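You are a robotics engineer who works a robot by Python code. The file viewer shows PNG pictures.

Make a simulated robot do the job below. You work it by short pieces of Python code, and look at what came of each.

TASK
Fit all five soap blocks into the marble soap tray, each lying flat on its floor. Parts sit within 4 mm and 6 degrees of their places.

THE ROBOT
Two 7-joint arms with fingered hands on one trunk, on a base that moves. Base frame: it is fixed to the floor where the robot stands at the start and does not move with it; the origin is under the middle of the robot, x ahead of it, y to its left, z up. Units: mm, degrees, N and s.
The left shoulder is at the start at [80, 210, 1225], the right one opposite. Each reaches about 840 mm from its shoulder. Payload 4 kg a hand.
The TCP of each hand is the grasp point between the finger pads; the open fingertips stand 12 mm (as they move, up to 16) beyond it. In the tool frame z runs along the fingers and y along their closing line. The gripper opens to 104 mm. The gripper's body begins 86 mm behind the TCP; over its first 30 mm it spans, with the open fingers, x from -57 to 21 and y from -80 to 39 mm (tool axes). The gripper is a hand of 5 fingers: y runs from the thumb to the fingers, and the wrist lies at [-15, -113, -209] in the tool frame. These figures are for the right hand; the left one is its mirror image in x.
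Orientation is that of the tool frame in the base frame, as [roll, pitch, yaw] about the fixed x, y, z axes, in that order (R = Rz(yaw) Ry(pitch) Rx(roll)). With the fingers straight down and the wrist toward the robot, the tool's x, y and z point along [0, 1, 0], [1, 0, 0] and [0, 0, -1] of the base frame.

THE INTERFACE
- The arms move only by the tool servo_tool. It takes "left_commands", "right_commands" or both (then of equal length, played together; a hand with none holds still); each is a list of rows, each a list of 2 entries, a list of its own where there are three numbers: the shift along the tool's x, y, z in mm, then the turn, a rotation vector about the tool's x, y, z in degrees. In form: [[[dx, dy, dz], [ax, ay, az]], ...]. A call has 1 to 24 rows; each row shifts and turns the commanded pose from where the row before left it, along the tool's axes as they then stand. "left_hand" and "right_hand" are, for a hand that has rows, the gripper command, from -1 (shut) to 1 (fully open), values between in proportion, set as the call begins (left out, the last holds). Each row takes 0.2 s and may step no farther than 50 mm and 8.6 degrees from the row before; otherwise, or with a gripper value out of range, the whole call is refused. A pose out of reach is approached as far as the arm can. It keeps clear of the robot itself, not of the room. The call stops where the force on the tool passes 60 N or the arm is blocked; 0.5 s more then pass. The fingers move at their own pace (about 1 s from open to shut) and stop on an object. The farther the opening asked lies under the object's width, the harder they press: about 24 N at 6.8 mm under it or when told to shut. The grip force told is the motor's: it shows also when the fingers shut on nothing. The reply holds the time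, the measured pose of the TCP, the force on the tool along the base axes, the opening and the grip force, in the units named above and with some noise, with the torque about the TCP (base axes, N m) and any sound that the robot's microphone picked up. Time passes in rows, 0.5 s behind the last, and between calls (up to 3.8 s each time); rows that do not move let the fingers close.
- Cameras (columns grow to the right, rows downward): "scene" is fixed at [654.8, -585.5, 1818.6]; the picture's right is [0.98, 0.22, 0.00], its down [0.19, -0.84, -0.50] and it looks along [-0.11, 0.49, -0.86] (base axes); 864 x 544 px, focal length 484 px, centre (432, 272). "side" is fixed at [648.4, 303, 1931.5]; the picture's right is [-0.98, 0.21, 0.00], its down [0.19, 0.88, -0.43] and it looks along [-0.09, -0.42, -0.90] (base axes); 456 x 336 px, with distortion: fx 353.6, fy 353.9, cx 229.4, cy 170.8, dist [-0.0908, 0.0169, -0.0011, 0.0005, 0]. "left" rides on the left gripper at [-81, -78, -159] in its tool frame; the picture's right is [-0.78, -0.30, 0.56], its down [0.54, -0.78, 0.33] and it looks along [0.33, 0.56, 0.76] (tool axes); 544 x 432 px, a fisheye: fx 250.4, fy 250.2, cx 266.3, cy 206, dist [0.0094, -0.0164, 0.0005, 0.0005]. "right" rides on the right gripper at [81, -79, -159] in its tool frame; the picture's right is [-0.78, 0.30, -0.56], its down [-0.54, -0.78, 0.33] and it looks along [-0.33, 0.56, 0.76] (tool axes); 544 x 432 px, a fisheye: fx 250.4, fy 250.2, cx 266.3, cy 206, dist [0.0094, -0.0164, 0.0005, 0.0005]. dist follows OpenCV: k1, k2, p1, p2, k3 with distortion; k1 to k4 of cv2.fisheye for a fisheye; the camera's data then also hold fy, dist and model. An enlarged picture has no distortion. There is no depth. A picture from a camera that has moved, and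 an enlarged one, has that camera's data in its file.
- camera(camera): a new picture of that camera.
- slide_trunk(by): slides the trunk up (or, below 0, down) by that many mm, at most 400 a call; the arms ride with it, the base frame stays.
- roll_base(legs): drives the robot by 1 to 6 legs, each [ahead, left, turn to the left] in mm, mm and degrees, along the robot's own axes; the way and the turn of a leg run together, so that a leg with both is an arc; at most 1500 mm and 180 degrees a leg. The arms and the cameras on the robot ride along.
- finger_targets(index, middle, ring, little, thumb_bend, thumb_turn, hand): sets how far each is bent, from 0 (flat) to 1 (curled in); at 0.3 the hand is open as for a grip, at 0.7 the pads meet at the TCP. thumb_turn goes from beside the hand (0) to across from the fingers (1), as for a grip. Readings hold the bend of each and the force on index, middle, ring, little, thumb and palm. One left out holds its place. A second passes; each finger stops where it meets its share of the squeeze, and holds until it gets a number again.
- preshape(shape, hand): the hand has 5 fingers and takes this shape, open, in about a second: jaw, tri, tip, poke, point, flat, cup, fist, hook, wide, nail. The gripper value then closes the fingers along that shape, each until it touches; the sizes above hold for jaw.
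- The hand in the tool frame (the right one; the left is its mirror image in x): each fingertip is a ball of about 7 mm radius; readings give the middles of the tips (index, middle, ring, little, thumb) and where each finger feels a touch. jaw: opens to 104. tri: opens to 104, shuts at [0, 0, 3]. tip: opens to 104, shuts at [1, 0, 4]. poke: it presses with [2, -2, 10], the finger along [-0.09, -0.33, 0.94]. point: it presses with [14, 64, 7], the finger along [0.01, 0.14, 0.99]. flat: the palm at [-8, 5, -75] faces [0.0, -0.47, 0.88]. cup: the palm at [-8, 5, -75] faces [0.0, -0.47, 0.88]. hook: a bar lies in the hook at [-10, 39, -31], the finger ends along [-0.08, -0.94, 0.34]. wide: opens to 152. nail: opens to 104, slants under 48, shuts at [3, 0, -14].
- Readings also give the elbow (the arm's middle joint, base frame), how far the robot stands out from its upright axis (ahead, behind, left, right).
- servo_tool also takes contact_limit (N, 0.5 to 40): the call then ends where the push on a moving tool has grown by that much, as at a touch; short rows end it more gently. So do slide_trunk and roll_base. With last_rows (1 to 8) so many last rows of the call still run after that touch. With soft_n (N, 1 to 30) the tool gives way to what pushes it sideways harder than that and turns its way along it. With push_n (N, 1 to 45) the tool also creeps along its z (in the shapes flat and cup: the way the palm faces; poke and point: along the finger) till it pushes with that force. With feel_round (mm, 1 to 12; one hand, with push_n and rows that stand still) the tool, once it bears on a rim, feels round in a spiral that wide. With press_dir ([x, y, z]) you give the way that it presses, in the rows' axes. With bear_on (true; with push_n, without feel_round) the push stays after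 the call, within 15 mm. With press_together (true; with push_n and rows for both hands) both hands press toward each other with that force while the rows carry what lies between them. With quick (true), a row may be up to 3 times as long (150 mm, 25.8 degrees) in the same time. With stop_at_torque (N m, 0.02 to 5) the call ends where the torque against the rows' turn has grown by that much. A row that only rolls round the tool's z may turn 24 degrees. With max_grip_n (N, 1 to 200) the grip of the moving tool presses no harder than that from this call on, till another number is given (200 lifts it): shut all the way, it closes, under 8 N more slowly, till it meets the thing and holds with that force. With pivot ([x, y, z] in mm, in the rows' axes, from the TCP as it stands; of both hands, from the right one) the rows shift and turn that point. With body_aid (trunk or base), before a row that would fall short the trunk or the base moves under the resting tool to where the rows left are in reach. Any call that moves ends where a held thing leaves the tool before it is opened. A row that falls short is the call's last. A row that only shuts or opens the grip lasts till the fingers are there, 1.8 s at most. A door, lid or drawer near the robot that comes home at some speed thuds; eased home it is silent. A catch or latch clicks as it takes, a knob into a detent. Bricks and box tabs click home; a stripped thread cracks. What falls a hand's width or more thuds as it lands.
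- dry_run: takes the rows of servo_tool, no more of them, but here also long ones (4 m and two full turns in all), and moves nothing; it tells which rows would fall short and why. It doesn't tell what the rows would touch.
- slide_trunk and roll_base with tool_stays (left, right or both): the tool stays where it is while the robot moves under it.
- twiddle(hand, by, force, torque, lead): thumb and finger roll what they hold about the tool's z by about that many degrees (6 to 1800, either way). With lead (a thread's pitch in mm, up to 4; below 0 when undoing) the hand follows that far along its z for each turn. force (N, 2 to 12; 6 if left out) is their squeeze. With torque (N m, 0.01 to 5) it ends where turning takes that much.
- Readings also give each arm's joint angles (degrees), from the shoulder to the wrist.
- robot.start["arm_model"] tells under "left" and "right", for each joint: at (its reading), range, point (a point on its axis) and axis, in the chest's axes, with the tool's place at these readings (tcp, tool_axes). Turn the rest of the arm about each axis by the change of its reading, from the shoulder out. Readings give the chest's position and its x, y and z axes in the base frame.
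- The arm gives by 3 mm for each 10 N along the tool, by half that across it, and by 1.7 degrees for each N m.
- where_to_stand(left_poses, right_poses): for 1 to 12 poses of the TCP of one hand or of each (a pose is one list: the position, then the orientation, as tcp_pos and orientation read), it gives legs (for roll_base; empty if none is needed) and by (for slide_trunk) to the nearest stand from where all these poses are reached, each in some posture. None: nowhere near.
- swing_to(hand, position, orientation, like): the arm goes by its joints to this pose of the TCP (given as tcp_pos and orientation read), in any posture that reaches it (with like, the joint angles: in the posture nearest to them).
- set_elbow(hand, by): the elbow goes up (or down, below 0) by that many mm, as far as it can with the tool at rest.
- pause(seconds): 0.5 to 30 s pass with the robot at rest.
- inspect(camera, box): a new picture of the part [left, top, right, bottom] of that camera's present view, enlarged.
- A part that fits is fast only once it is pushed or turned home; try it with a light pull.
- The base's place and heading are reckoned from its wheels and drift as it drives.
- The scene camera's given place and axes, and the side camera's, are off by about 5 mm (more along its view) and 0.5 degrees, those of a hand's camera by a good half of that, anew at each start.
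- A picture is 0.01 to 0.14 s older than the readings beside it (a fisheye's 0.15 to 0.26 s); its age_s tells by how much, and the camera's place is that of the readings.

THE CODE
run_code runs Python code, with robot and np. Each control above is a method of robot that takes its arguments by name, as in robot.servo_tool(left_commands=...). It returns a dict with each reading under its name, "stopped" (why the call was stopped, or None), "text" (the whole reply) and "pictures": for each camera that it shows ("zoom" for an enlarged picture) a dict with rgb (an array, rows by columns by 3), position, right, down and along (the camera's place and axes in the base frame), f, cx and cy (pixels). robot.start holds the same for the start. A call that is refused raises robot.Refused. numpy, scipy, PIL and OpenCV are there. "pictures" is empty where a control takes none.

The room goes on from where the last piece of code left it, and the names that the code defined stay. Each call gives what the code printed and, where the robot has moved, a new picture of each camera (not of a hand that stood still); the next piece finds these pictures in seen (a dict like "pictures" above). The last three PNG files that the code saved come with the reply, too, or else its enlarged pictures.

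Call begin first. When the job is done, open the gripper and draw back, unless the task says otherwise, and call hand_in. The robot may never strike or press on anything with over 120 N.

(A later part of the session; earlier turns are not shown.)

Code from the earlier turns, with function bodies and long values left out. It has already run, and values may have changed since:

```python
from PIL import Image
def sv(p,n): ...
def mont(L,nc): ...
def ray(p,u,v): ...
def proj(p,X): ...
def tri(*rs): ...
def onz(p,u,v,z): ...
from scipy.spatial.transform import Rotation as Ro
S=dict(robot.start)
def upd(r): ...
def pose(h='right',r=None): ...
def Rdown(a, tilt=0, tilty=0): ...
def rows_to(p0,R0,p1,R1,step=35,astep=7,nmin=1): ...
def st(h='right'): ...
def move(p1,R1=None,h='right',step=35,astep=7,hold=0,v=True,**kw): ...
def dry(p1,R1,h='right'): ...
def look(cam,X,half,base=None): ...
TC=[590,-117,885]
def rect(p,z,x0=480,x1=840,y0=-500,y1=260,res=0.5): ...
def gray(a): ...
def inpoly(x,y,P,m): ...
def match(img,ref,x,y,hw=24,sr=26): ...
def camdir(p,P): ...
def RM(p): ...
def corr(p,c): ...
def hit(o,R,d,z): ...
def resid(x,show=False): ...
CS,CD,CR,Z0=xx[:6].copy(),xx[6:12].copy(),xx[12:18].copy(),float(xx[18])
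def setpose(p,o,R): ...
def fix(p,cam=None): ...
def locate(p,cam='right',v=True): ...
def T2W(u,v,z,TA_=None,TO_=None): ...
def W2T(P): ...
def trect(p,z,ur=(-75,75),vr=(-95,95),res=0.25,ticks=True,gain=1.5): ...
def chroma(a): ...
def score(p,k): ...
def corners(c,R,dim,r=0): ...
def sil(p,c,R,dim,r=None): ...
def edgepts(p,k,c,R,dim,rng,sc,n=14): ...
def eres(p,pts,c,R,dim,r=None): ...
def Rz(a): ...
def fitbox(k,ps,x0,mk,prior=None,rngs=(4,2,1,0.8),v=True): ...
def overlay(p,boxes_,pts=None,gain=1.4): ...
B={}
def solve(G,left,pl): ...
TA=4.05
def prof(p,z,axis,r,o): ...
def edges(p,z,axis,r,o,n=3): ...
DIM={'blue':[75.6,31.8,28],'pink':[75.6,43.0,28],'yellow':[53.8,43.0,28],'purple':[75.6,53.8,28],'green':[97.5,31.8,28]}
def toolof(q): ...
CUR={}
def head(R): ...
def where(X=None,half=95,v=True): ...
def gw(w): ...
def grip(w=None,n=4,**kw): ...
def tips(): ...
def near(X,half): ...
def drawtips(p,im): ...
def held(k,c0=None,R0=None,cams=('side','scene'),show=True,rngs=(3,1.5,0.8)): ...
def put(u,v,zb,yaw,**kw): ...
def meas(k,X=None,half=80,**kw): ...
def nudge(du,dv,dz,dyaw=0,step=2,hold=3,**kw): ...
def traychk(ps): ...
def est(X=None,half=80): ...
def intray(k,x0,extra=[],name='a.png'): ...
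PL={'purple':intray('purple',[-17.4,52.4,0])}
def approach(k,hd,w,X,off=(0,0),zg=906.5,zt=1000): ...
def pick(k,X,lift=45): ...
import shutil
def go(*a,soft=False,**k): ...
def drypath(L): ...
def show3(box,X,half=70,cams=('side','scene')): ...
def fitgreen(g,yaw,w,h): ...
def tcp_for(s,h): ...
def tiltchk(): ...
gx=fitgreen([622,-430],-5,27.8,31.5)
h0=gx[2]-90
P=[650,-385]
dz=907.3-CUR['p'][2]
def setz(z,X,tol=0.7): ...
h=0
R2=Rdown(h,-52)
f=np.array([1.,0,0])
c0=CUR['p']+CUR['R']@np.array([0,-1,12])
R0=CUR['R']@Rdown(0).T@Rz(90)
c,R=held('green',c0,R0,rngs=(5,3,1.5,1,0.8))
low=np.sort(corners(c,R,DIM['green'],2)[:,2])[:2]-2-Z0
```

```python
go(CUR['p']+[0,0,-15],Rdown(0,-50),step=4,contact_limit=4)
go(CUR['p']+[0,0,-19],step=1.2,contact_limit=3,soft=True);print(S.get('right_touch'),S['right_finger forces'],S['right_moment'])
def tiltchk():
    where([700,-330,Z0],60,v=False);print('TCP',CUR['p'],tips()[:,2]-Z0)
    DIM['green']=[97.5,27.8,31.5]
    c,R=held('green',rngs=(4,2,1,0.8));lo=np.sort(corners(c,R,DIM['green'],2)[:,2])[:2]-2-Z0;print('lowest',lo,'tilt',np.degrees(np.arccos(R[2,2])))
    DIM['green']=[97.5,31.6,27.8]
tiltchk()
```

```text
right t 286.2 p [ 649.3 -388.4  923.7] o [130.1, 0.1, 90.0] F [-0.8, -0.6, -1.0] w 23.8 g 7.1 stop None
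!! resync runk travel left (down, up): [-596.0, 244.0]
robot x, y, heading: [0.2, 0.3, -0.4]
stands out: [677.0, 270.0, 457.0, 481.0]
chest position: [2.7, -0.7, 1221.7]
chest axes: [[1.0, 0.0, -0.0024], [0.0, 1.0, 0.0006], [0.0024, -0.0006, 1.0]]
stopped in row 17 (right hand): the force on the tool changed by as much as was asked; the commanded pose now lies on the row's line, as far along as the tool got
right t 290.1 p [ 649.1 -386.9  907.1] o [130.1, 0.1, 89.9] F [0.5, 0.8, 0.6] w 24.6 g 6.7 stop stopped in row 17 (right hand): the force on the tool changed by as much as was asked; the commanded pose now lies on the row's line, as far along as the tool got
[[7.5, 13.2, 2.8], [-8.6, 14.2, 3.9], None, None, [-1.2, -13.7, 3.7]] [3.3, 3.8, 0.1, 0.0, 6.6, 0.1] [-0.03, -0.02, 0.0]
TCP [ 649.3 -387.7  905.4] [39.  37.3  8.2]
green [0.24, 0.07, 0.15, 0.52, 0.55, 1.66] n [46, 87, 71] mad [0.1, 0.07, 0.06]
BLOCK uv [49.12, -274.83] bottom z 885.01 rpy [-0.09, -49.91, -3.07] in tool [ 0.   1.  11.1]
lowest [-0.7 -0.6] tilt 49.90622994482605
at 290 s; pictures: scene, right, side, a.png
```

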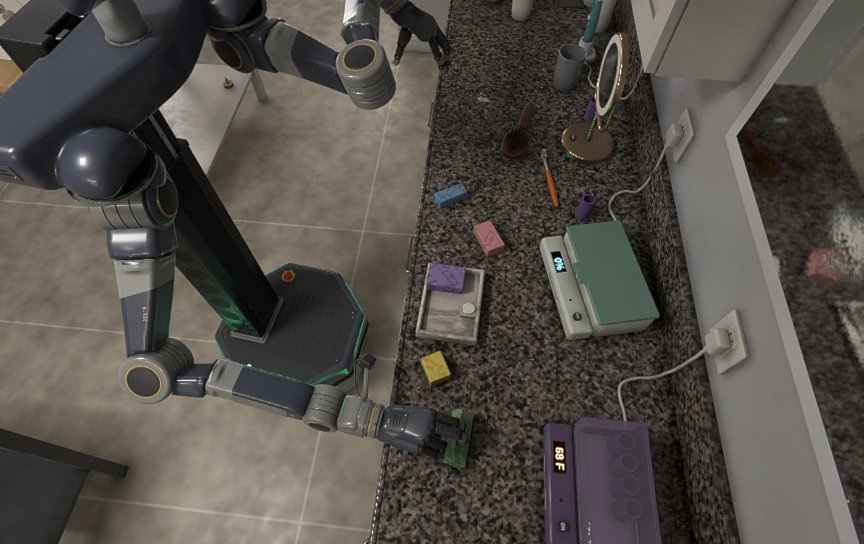

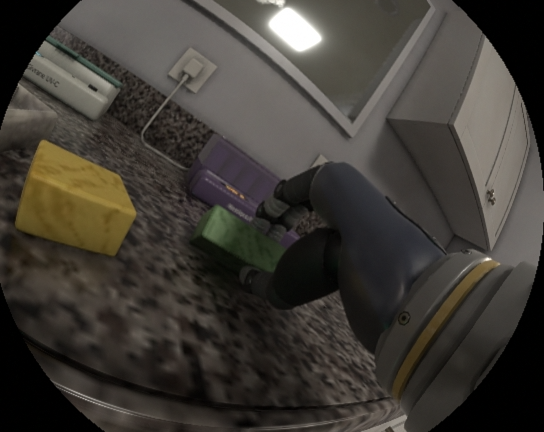

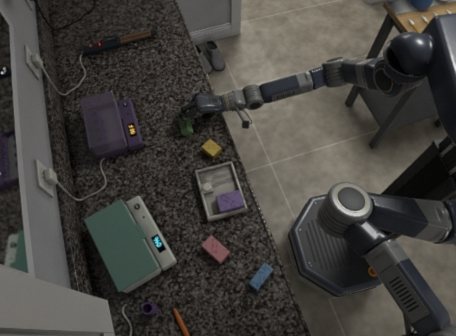

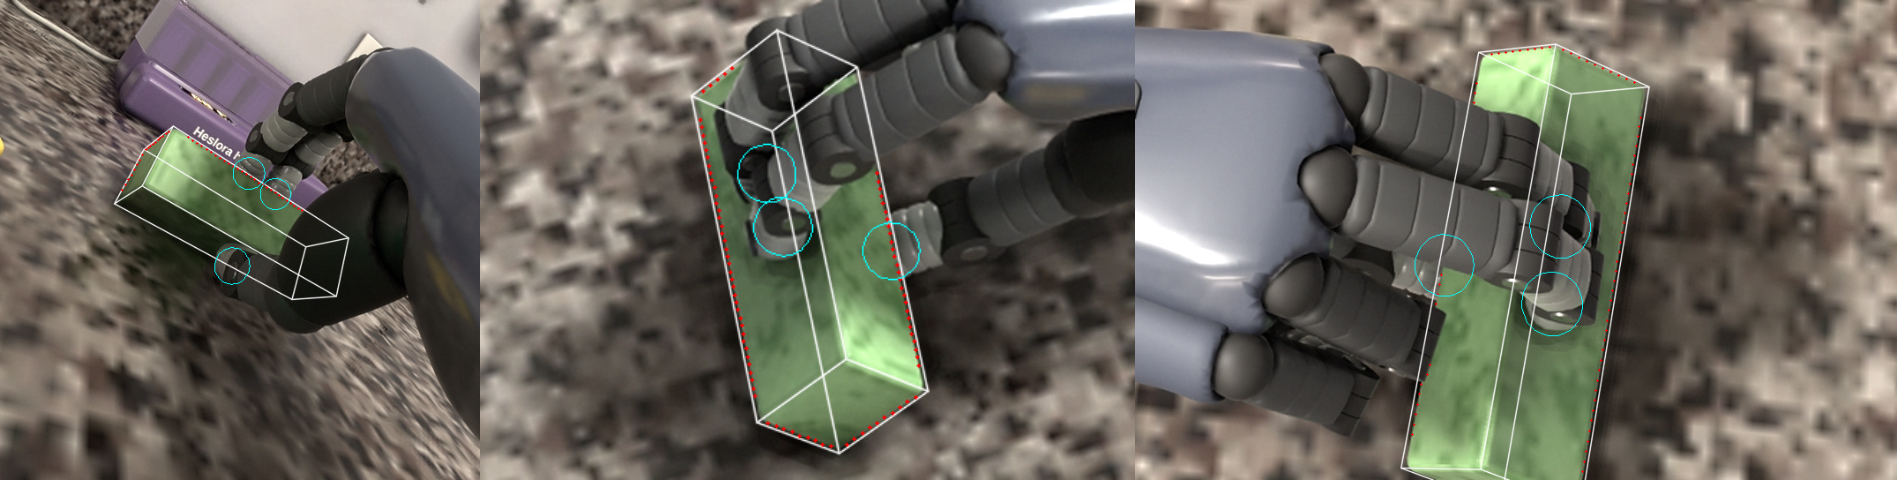

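```python
r=upd(robot.servo_tool(right_commands=[[[0,0,0],[0,0,0]]]*4,max_grip_n=2));st()
go(CUR['p']+[-4,0,0.8],step=0.7,right_hand=gw(31));print(S['right_finger forces'])
i1=look('side',[645,-388,895],60)['rgb']
go(CUR['p']+[-22,0,1.5],step=1.5,contact_limit=6,soft=True);print(S['right_finger forces'])
i2=look('side',[645,-388,895],60)['rgb']
Image.fromarray(np.hstack([i1,i2])).save('a.png')
```

```text
right t 291.4 p [ 649.1 -386.9  907.2] o [129.9, 0.2, 90.0] F [0.5, -1.3, 1.6] w 24.8 g 2.3 stop None
right t 293.7 p [ 646.  -386.9  907.9] o [129.9, 0.1, 89.9] F [2.2, -0.3, 1.7] w 31.6 g 0.1 stop None
[0.0, 0.0, 0.0, 0.0, 2.3, 0.0]
right t 297.3 p [ 623.  -388.   909.6] o [129.9, 0.1, 89.9] F [0.7, 0.2, 1.9] w 32.0 g 0.1 stop None
[0.0, 0.0, 0.0, 0.0, 2.1, 0.1]
at 297 s; pictures: scene, right, side, a.png
```

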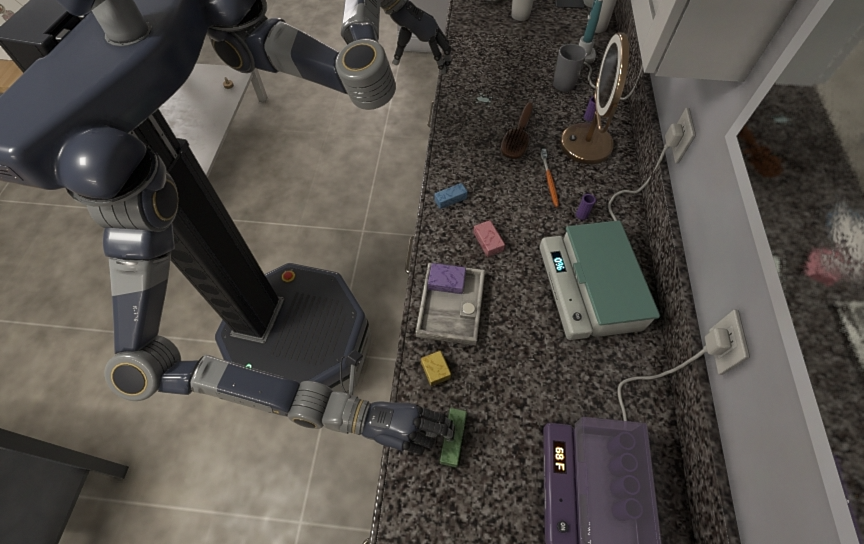

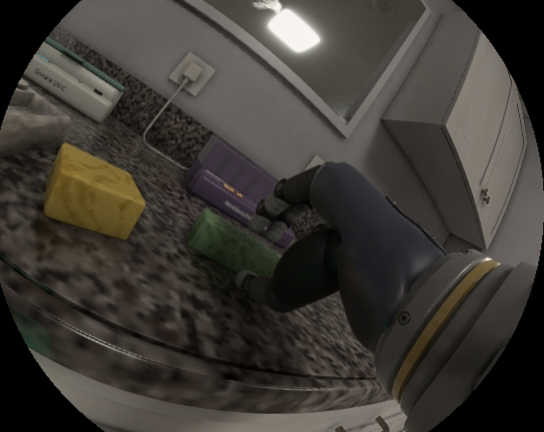

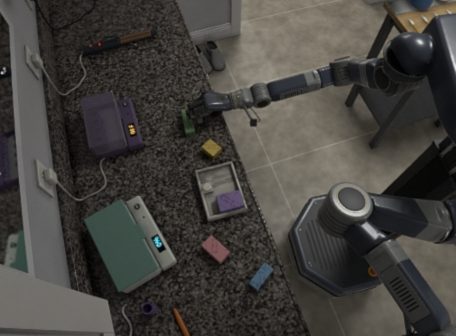

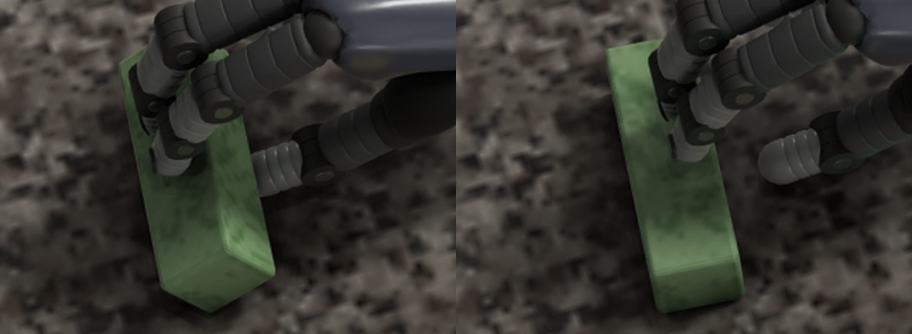

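```python
go(CUR['p']+[-3,0,70],step=10)
go([610,-450,1010],Rdown(-10),step=20,astep=6,right_hand=gw(48),hold=3)
where([690,-330,Z0],90)
sc=robot.camera(camera='scene')['pictures']['scene']
g=onz(fix(sc,'scene'),453,437,907);print(g)
gx=fitgreen(g,90,30,30)
```

```text
right t 299.4 p [ 619.7 -388.   979.7] o [130.1, 0.0, 90.0] F [0.1, -0.2, 0.5] w 30.5 g 0.1 stop None
right t 301.9 p [ 610.2 -450.9 1011.7] o [179.7, -0.1, 80.1] F [0.2, -0.4, -0.6] w 46.1 g 0.0 stop None
locate 101 res 0.018 shift [0.1 0.3 0.3]
TCP [ 609.3 -450.6 1011.3] head -9.86 z axis [0.33, 0.2] read [ 610.2 -450.9 1011.7]
[ 648.3 -390.4  907. ]
green [648.79, -387.6, 90.99, 97.69, 31.74, 27.46] n [74, 114, 114] mad [0.08, 0.18, 0.07]
at 302 s; pictures: scene, right, side, a.png
```

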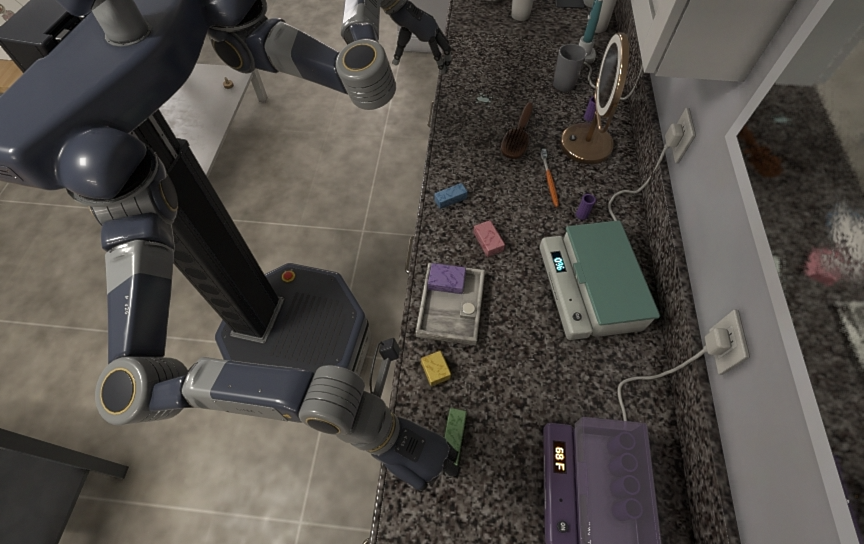

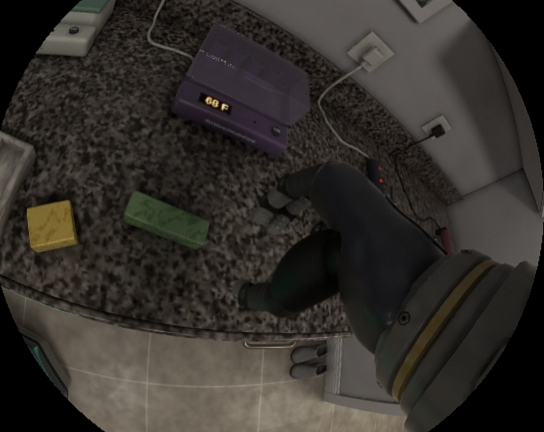

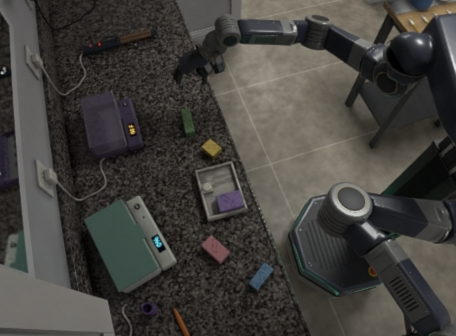

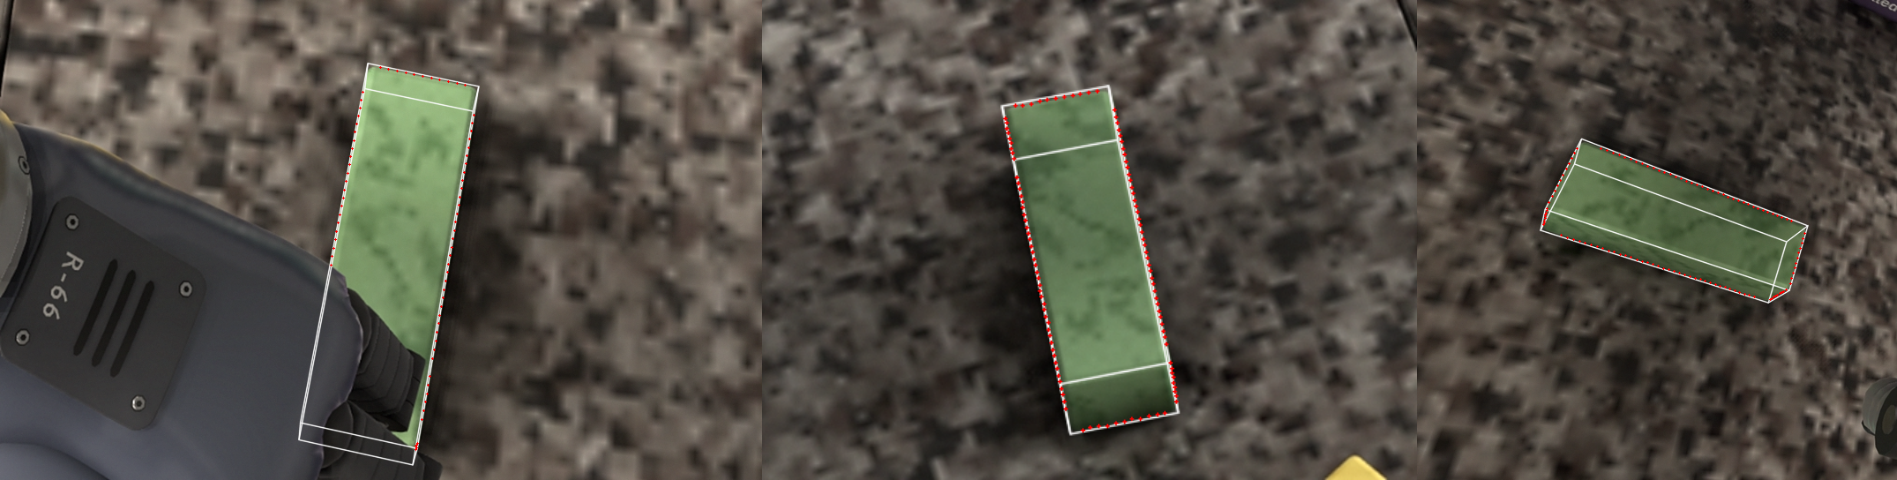

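```python
B['green']=gx.copy()
for k in DIM: DIM[k][2]=27.8
DIM['green']=[97.55,31.7,27.8]
GX=[700,-300,Z0]
approach('green',gx[2]-90,46,GX,zg=903.4,zt=975)
setz(903.4,GX)
def pick(k,X,lift=20,n=8):
    b=B[k];grip(None,n=7,max_grip_n=n);print(S.get('right_touch'));assert S['right_gripper_width']>20
    go(CUR['p']+[0,0,lift],step=5,hold=3)
    where(X,70)
    return held(k,np.array([b[0],b[1],Z0+14+lift]),Rz(b[2]),rngs=(5,2.5,1.5,1,0.8))
c,R=pick('green',GX)
shutil.copy('a.png','b.png')
go(CUR['p']+[0,0,32],step=10)
put(-38.4,-24.5,935,90,step=20)
put(-38.4,-24.5,924,90,step=6,hold=3)
LX=[640,-30,Z0]
c,R=meas('green',half=100,rngs=(3,1.5,1,0.8))
```

```text
every row is in reach
right t 303.1 p [ 649.8 -388.3  973.7] o [-179.6, 0.1, 90.7] F [-0.4, 0.1, 0.3] w 45.2 g 0.0 stop None
right t 304.2 p [ 649.8 -389.2  934.6] o [-179.7, 0.0, 90.6] F [0.0, 0.5, 0.0] w 45.2 g 0.1 stop None
locate 58 res 0.014 shift [ 0.4  0.2 -0.8]
TCP [ 649.2 -388.4  934.4] head 0.69 z axis [-0.38, -0.1] read [ 649.8 -389.2  934.6]
right t 306.0 p [ 650.1 -388.   902.8] o [179.9, -0.1, 91.3] F [0.0, 0.2, -0.3] w 45.2 g 0.1 stop None
locate 60 res 0.018 shift [-0.4  0.6  0.7]
TCP [ 648.8 -387.2  902.8] head 1.17 z axis [0.02, 0.05] read [ 650.1 -388.   902.8]
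[[ 678.6 -377.4  898.7]
 [ 678.9 -395.2  898.5]
 [ 618.  -387.4  899.7]] want [ 648.8 -387.6    0. ]
TCP [ 648.8 -387.2  902.8]
right t 308.6 p [ 650.  -387.9  902.8] o [179.9, -0.1, 91.3] F [0.5, 1.0, -0.5] w 25.4 g 8.2 stop None
[[8.5, 19.9, 4.2], [-8.8, 19.8, 4.3]] [-0.4, -21.6, 3.0] [3.2, 4.7, 0.0, 0.0, 7.8, 0.1]
[[8.4, 14.6, 3.9], [-8.9, 14.7, 4.1], None, None, [0.0, -16.9, 2.8]]
right t 310.1 p [ 647.7 -387.   922.9] o [179.9, -0.1, 91.2] F [-0.4, 0.2, -1.4] w 25.9 g 8.0 stop None
locate 56 res 0.016 shift [ 0.4 -0.3 -0.2]
TCP [ 648.4 -387.2  922.9] head 1.15 z axis [0.1, 0.1] read [ 647.7 -387.   922.9]
green [-0.4, -0.18, -0.0, -0.66, -0.47, -0.74] n [66, 91, 17] mad [0.06, 0.09, 0.39]
BLOCK uv [39.12, -274.22] bottom z 899.7 rpy [-0.67, -0.47, -3.8] in tool [-0.6 -0.   9.2]
right t 311.4 p [ 649.9 -387.2  954.1] o [179.9, -0.1, 91.2] F [0.4, 0.4, -1.1] w 25.9 g 8.0 stop None
right t 315.5 p [ 554.1 -143.8  957.5] o [-179.6, -1.0, 94.8] F [0.3, 0.6, -0.4] w 27.0 g 8.5 stop None
right t 316.5 p [ 553.1 -143.9  947. ] o [-179.6, -1.0, 94.8] F [0.0, 0.5, -0.8] w 27.1 g 8.2 stop None
green [-0.01, -0.26, -0.01, 1.82, 0.14, 1.06] n [66, 61, 37] mad [0.13, 0.07, 0.08]
BLOCK uv [-37.86, -24.49] bottom z 923.89 rpy [1.95, 0.04, 0.94] in tool [-0.9 -0.1  9.2]
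at 317 s; pictures: scene, right, side, b.png, a.png
```

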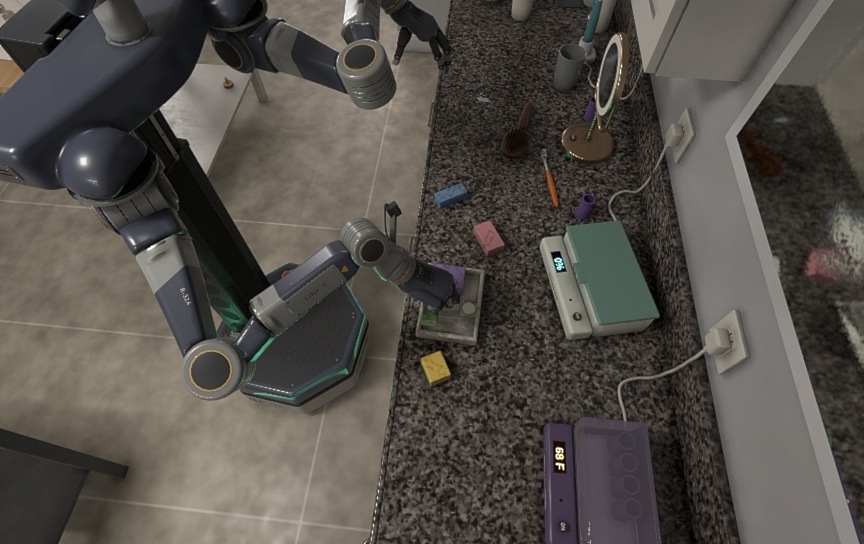

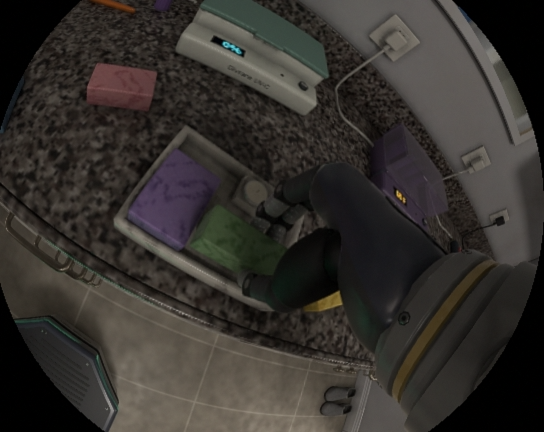

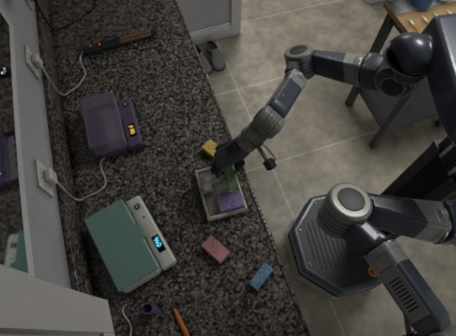

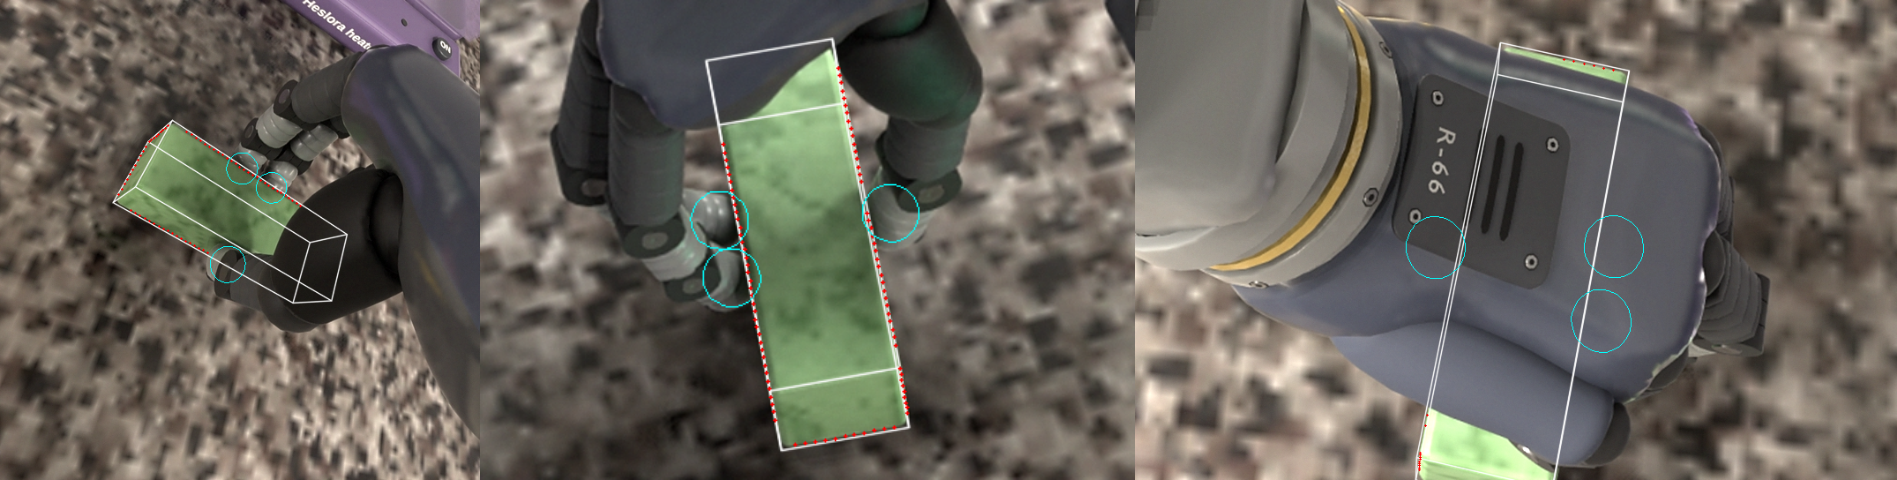

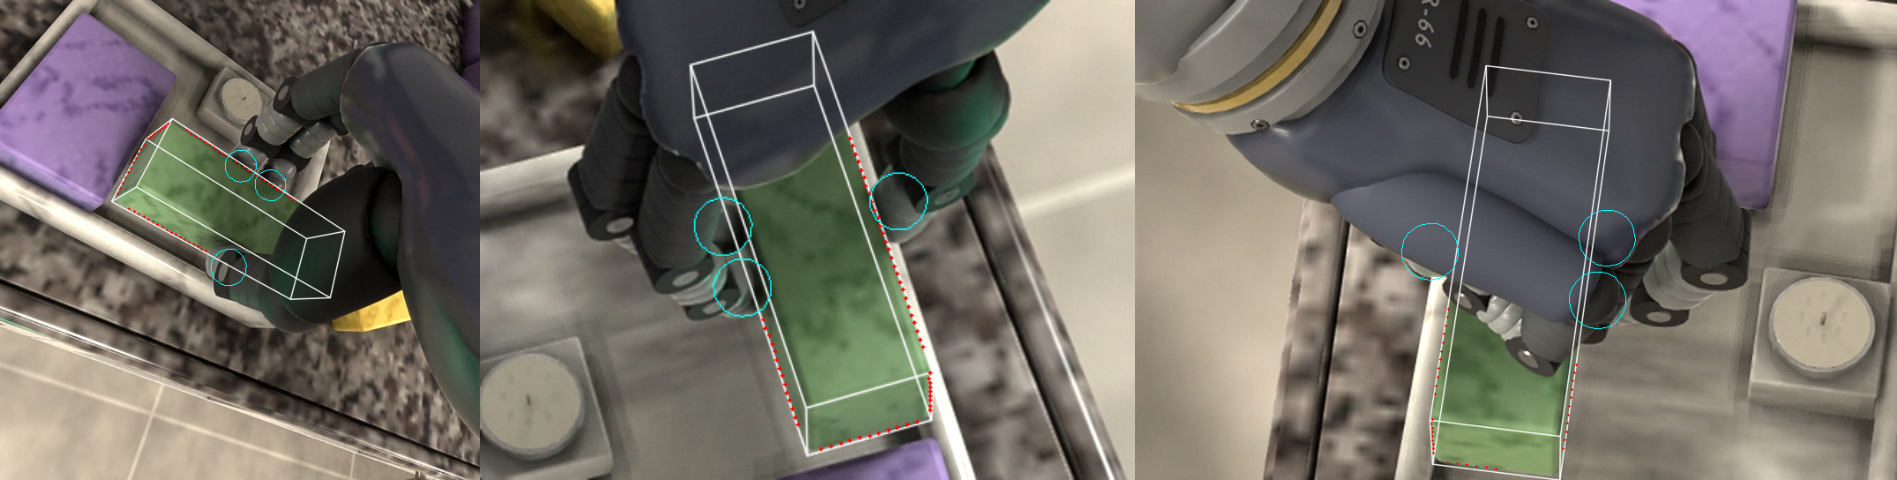

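```python
def state(c,R):
    Rt=Rz(-TA)@R
    if abs(Rt[0,0])<0.7: Rt=Rt@Rz(-90)
    if Rt[0,0]<0: Rt=Rt@Rz(180)
    cb=c-R[:,2]*13.9
    return np.array([*W2T(cb),cb[2]]),Ro.from_matrix(Rt).as_euler('xyz',degrees=True)
def adjust(c,R,u,v,zb=None,rot=True,g=1.0,yaw=0,**kw):
    e,a=state(c,R); zb=e[2] if zb is None else zb
    a=a-[0,0,yaw]; a=np.where(np.abs(a)>[0.8,0.8,0.4],a*0.85,0) if rot else np.zeros(3)
    dR=Rz(TA)@Ro.from_euler('xyz',a,degrees=True).as_matrix().T@Rz(-TA)
    cb=c-R[:,2]*13.9; tgt=T2W(e[0]+g*(u-e[0]),e[1]+g*(v-e[1]),zb)
    kw.setdefault('step',2);kw.setdefault('hold',3)
    return go(tgt+dR@(CUR['p']-cb),dR@CUR['R'],**kw)
def M(k,**kw):
    c,R=meas(k,half=100,rngs=(2.5,1.5,1,0.8),**kw);e,a=state(c,R);print('>> bottom',np.round(e,2).tolist(),'rpy',np.round(a,2).tolist(),'F',S.get('right_mean force'));return c,R
adjust(c,R,-38.2,-24.5,922);c,R=M('green')
```

```text
right t 317.6 p [ 553.6 -142.9  944.2] o [-179.8, 0.9, 94.2] F [0.5, 0.7, -1.2] w 27.1 g 8.1 stop None
green [-0.03, 0.06, 0.14, 0.08, -0.11, 0.08] n [68, 59, 43] mad [0.16, 0.08, 0.09]
BLOCK uv [-37.83, -24.84] bottom z 921.14 rpy [0.22, -0.2, 0.44] in tool [-0.8 -0.1  9.1]
>> bottom [-37.78, -24.78, 921.24] rpy [0.22, -0.2, 0.44] F [-0.01, -0.04, -1.05]
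at 318 s; pictures: scene, right, side, a.png
```

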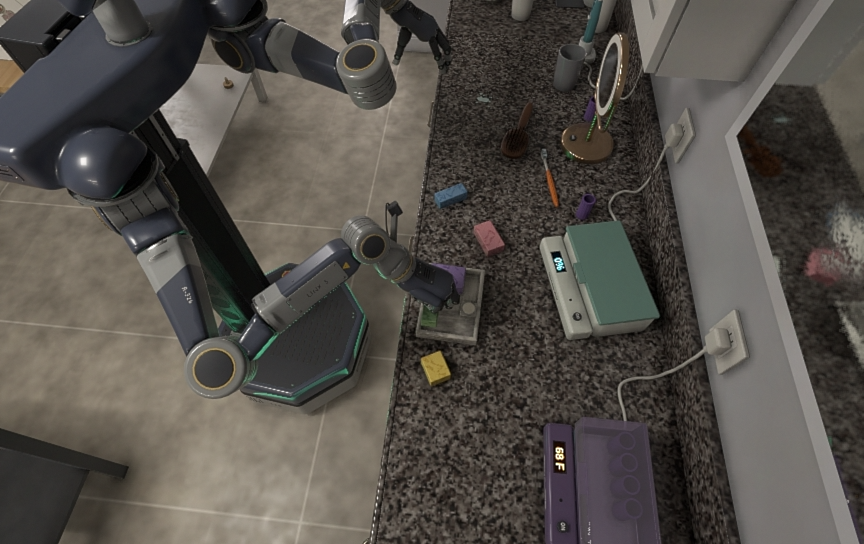

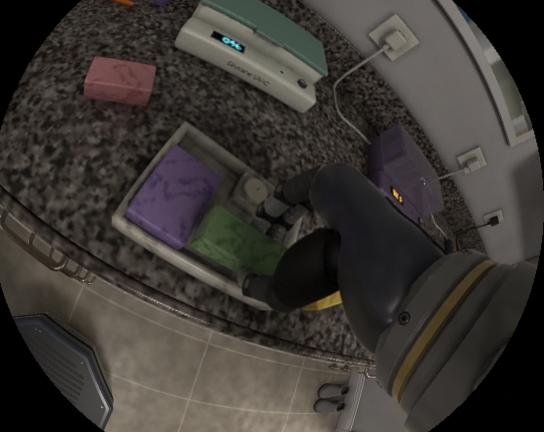

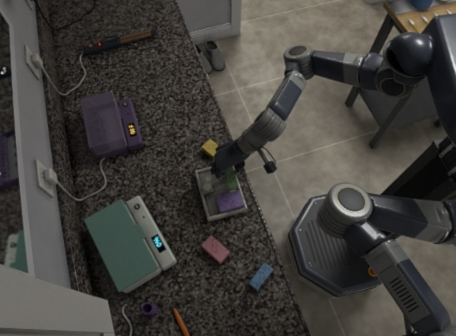

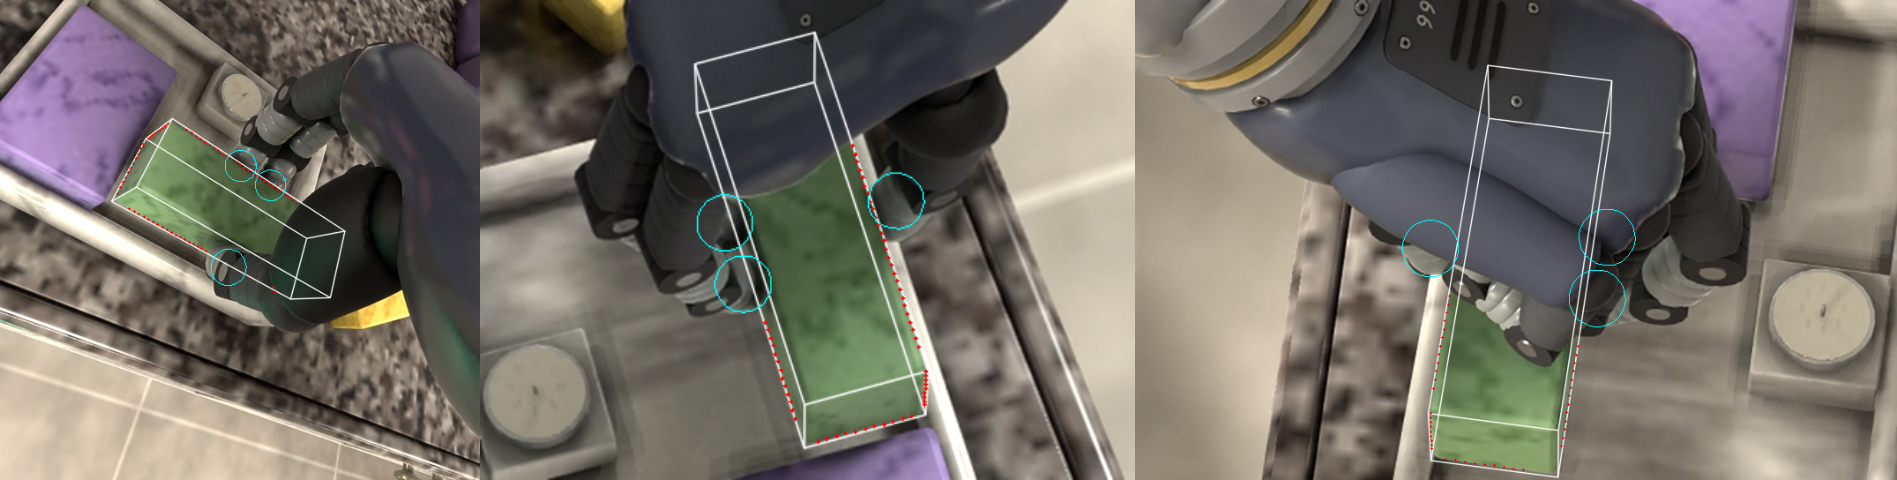

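```python
adjust(c,R,-38.0,-24.6,908,rot=False,contact_limit=3);c,R=M('green')
```

```text
right t 319.8 p [ 555.4 -144.   930.3] o [-179.8, 0.9, 94.3] F [0.5, 0.1, -0.4] w 27.1 g 7.7 stop None
green [0.06, 0.01, -0.19, 0.12, -0.07, -0.06] n [56, 47, 41] mad [0.1, 0.05, 0.08]
BLOCK uv [-37.71, -24.39] bottom z 908.18 rpy [0.37, -0.27, 0.4] in tool [-0.8 -0.   9.3]
>> bottom [-37.65, -24.31, 908.28] rpy [0.37, -0.27, 0.4] F [0.06, 0.24, -1.18]
at 320 s; pictures: scene, right, side, a.png
```

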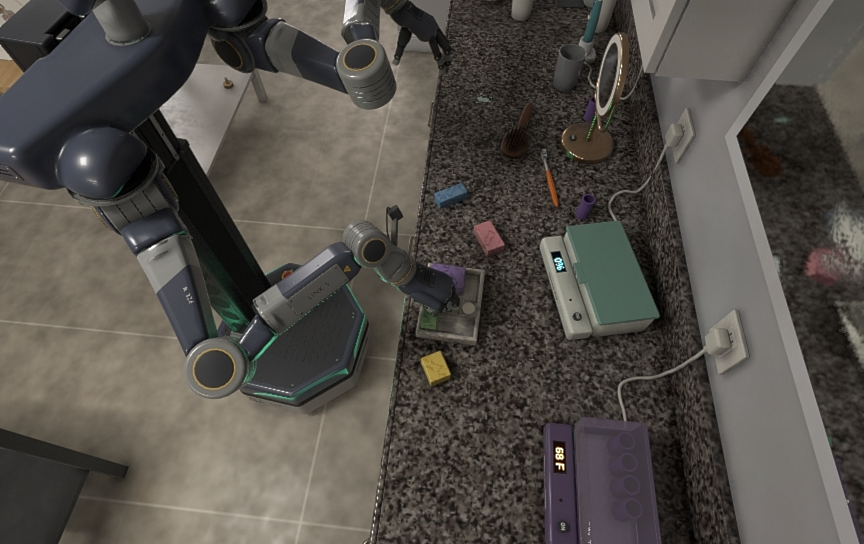

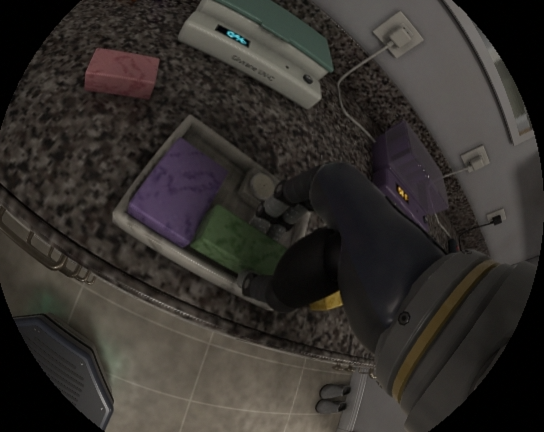

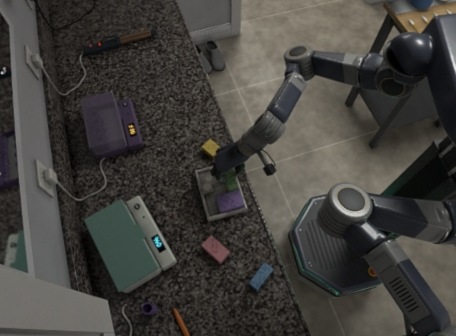

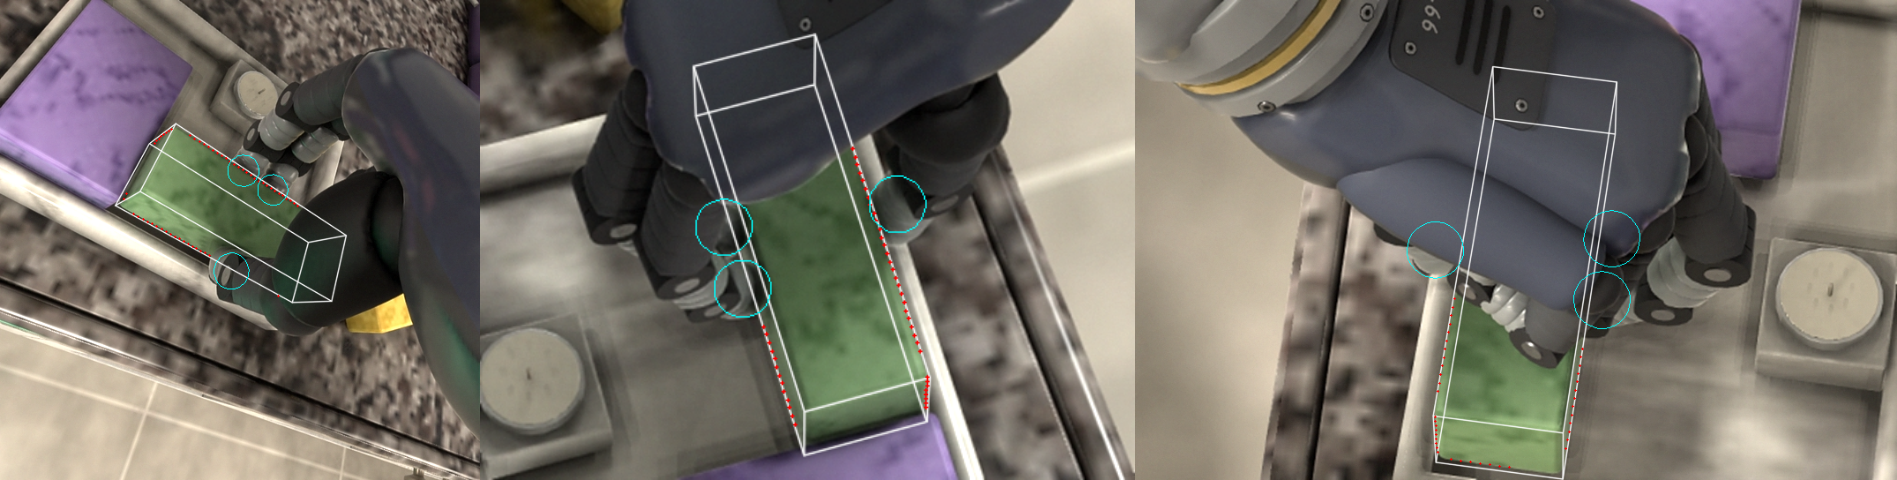

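```python
nudge(-0.3,-0.1,-9,contact_limit=3);e=est(half=100)
nudge(-39.5-e[0],(-24.5-e[1])*0.5,-2.5,step=0.8,contact_limit=4);e=est(half=100)
nudge((-39.7-e[0])*0.7,0,891.5-e[2],step=0.7,contact_limit=2.5,soft=True);e=est(half=100);print(S['right_touch'],S['right_finger forces'])
c,R=M('green')
```

```text
right t 321.6 p [ 553.6 -144.3  923. ] o [-179.8, 0.9, 94.3] F [0.2, 0.2, -0.7] w 25.7 g 7.6 stop None
EST uv [-38.2, -24.86] bottom 900.04 head 0.24 F [0.03, 0.02, -0.66]
right t 323.2 p [ 551.7 -142.6  919.8] o [-179.8, 0.9, 94.3] F [0.8, -0.1, -0.5] w 25.8 g 8.4 stop None
EST uv [-39.88, -24.14] bottom 897.21 head 0.25 F [1.16, -0.07, -0.66]
!! resync trunk travel left (down, up): [-596.0, 244.0]
robot x, y, heading: [0.2, 0.3, -0.4]
stands out: [611.0, 270.0, 458.0, 478.0]
chest position: [3.1, -0.1, 1221.2]
chest axes: [[1.0, 0.0, -0.0029], [0.0, 1.0, 0.0001], [0.0029, -0.0001, 1.0]]
stopped in row 6 (right hand): the force on the tool changed by as much as was asked; the commanded pose now lies on the row's line, as far along as the tool got
right t 325.0 p [ 551.9 -142.8  918.6] o [-179.8, 0.9, 94.3] F [-0.9, 1.2, -0.6] w 26.2 g 7.3 stop stopped in row 6 (right hand): the force on the tool changed by as much as was asked; the commanded pose now lies on the row's line, as far along as the tool got
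EST uv [-39.65, -24.16] bottom 894.59 head 0.24 F [1.16, -0.07, -0.66]
[[9.1, 14.2, 4.1], [-8.1, 15.2, 4.0], None, None, [0.0, -17.4, 4.3]] [3.2, 4.7, 0.0, 0.0, 8.4, 0.0]
green [-0.25, 1.33, -0.33, 0.49, 0.44, -0.22] n [44, 36, 35] mad [0.08, 0.07, 0.06]
BLOCK uv [-39.81, -22.82] bottom z 894.26 rpy [0.88, 0.19, 0.19] in tool [ 0.5 -0.2  9.6]
>> bottom [-39.86, -22.61, 894.36] rpy [0.88, 0.19, 0.19] F [1.16, -0.07, -0.66]
at 325 s; pictures: scene, right, side, a.png
```

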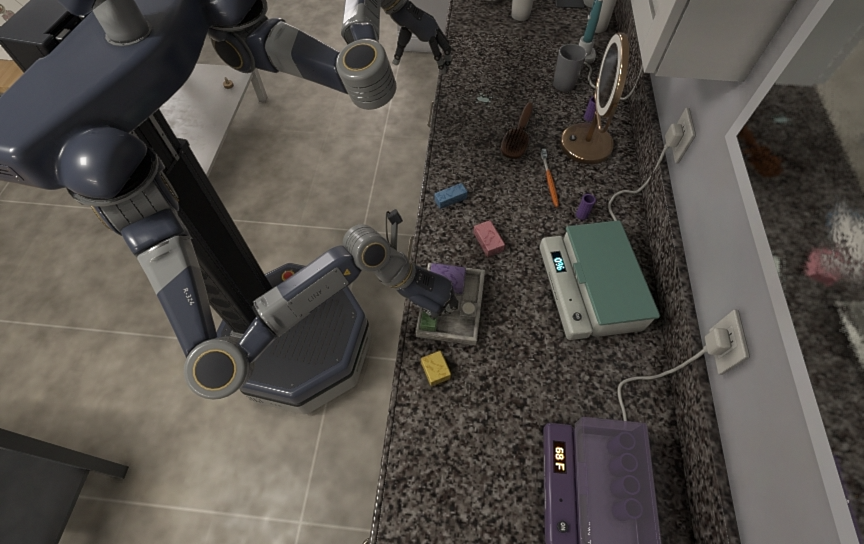

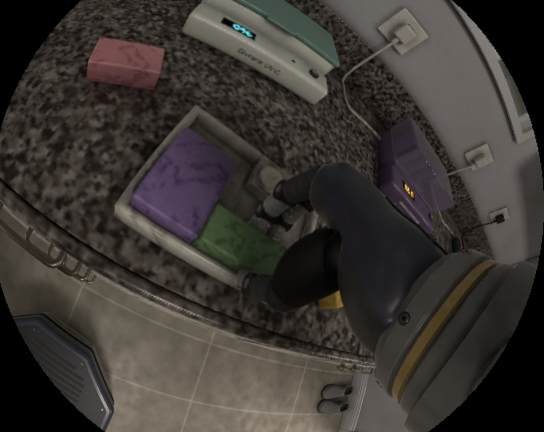

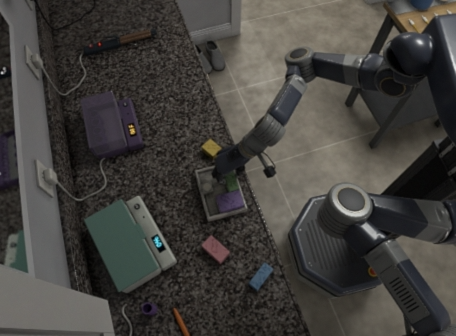

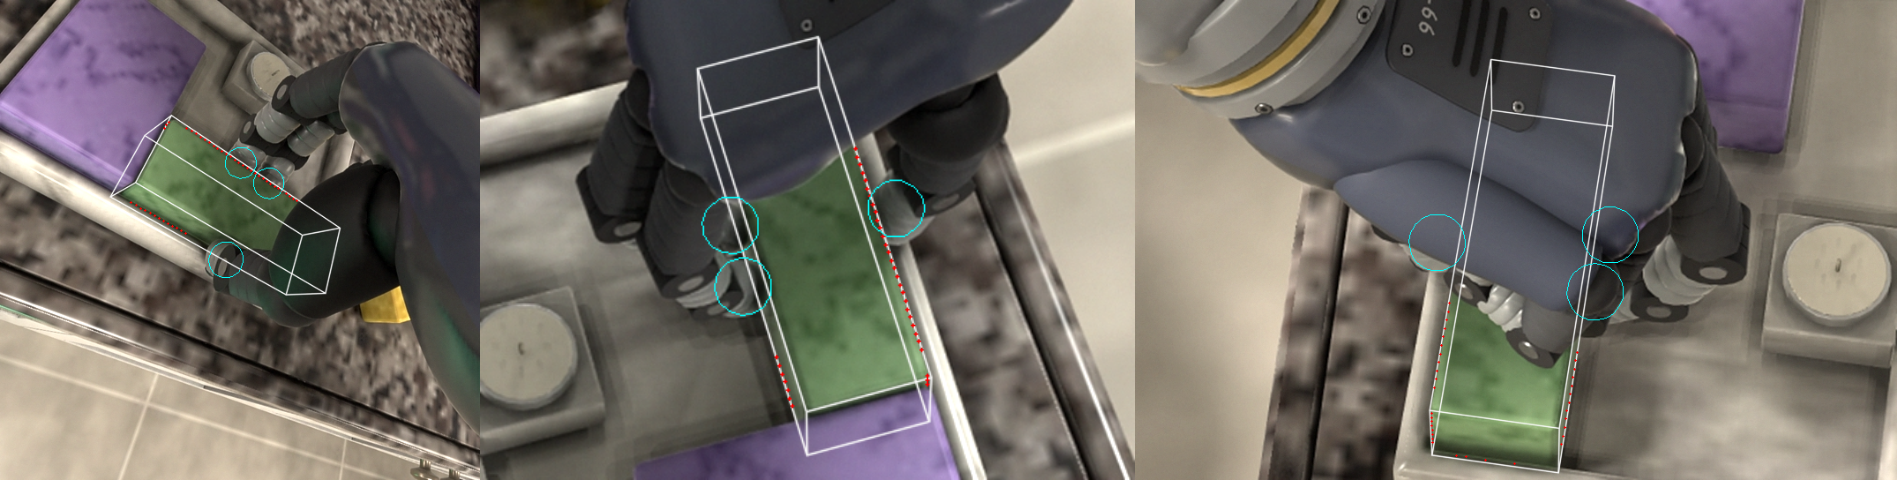

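```python
def release(w):
    r=upd(robot.servo_tool(right_commands=[[[0,0,0],[0,0,0]]]*3,max_grip_n=2))
    grip(w,n=4)
release(40)
go(CUR['p']+[0,0,70],step=10)
go([630,-260,1010],Rdown(0),hold=3)
where([680,-130,Z0],100)
PL['green']=intray('green',[-39.5,-24.3,90])
PL['purple']=intray('purple',PL['purple'][:3],name='b.png')
a=fix(look('scene',TC,100));d=fix(look('side',TC,100));traychk([a,d,CUR['q']])
```

```text
right t 327.8 p [ 551.9 -142.3  918.8] o [-179.8, 0.9, 94.3] F [-0.4, -0.3, 0.1] w 39.7 g 0.0 stop None
[[9.3, 27.5, 4.3], [-9.7, 26.8, 4.2]] [-0.3, -27.6, 2.4] [0.1, 0.1, 0.1, 0.0, 0.1, 0.1]
right t 329.8 p [ 551.2 -145.1  986.9] o [-179.8, 0.9, 94.3] F [0.6, -0.8, 0.0] w 39.7 g 0.1 stop None
right t 331.4 p [ 629.9 -261.6 1008.1] o [179.7, 0.2, 89.9] F [0.9, -0.5, 0.0] w 39.7 g 0.2 stop None
locate 153 res 0.011 shift [0.9 0.3 0.6]
TCP [ 630.1 -262.  1009.1] head -0.05 z axis [0.26, -0.14] read [ 629.9 -261.6 1008.1]
green [-40.07, -23.71, 89.96, -0.46] n [96, 94, 34] mad [0.27, 0.06, 0.17]
purple [-17.56, 52.39, -0.36, -0.57] n [89, 82, 90] mad [0.06, 0.08, 0.16]
scene near [(-61.25, 0)] [(-63.5, 191)] far [(62.45, -106)] [(62.45, -98)] +v [(87.0, -130)] -v [(-82.05, -1)]
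side near [(-63.6, 104)] [(-63.6, 108)] far [(63.0, -60)] [(63.05, -65)] +v [(87.3, -11)] -v [(-81.7, 82)]
right near [(-63.65, 152)] [] far [(62.05, -71)] [(62.05, -78)] +v [(87.1, -121)] -v [(-82.25, 98)]
at 331 s; pictures: scene, right, side, a.png, b.png
```

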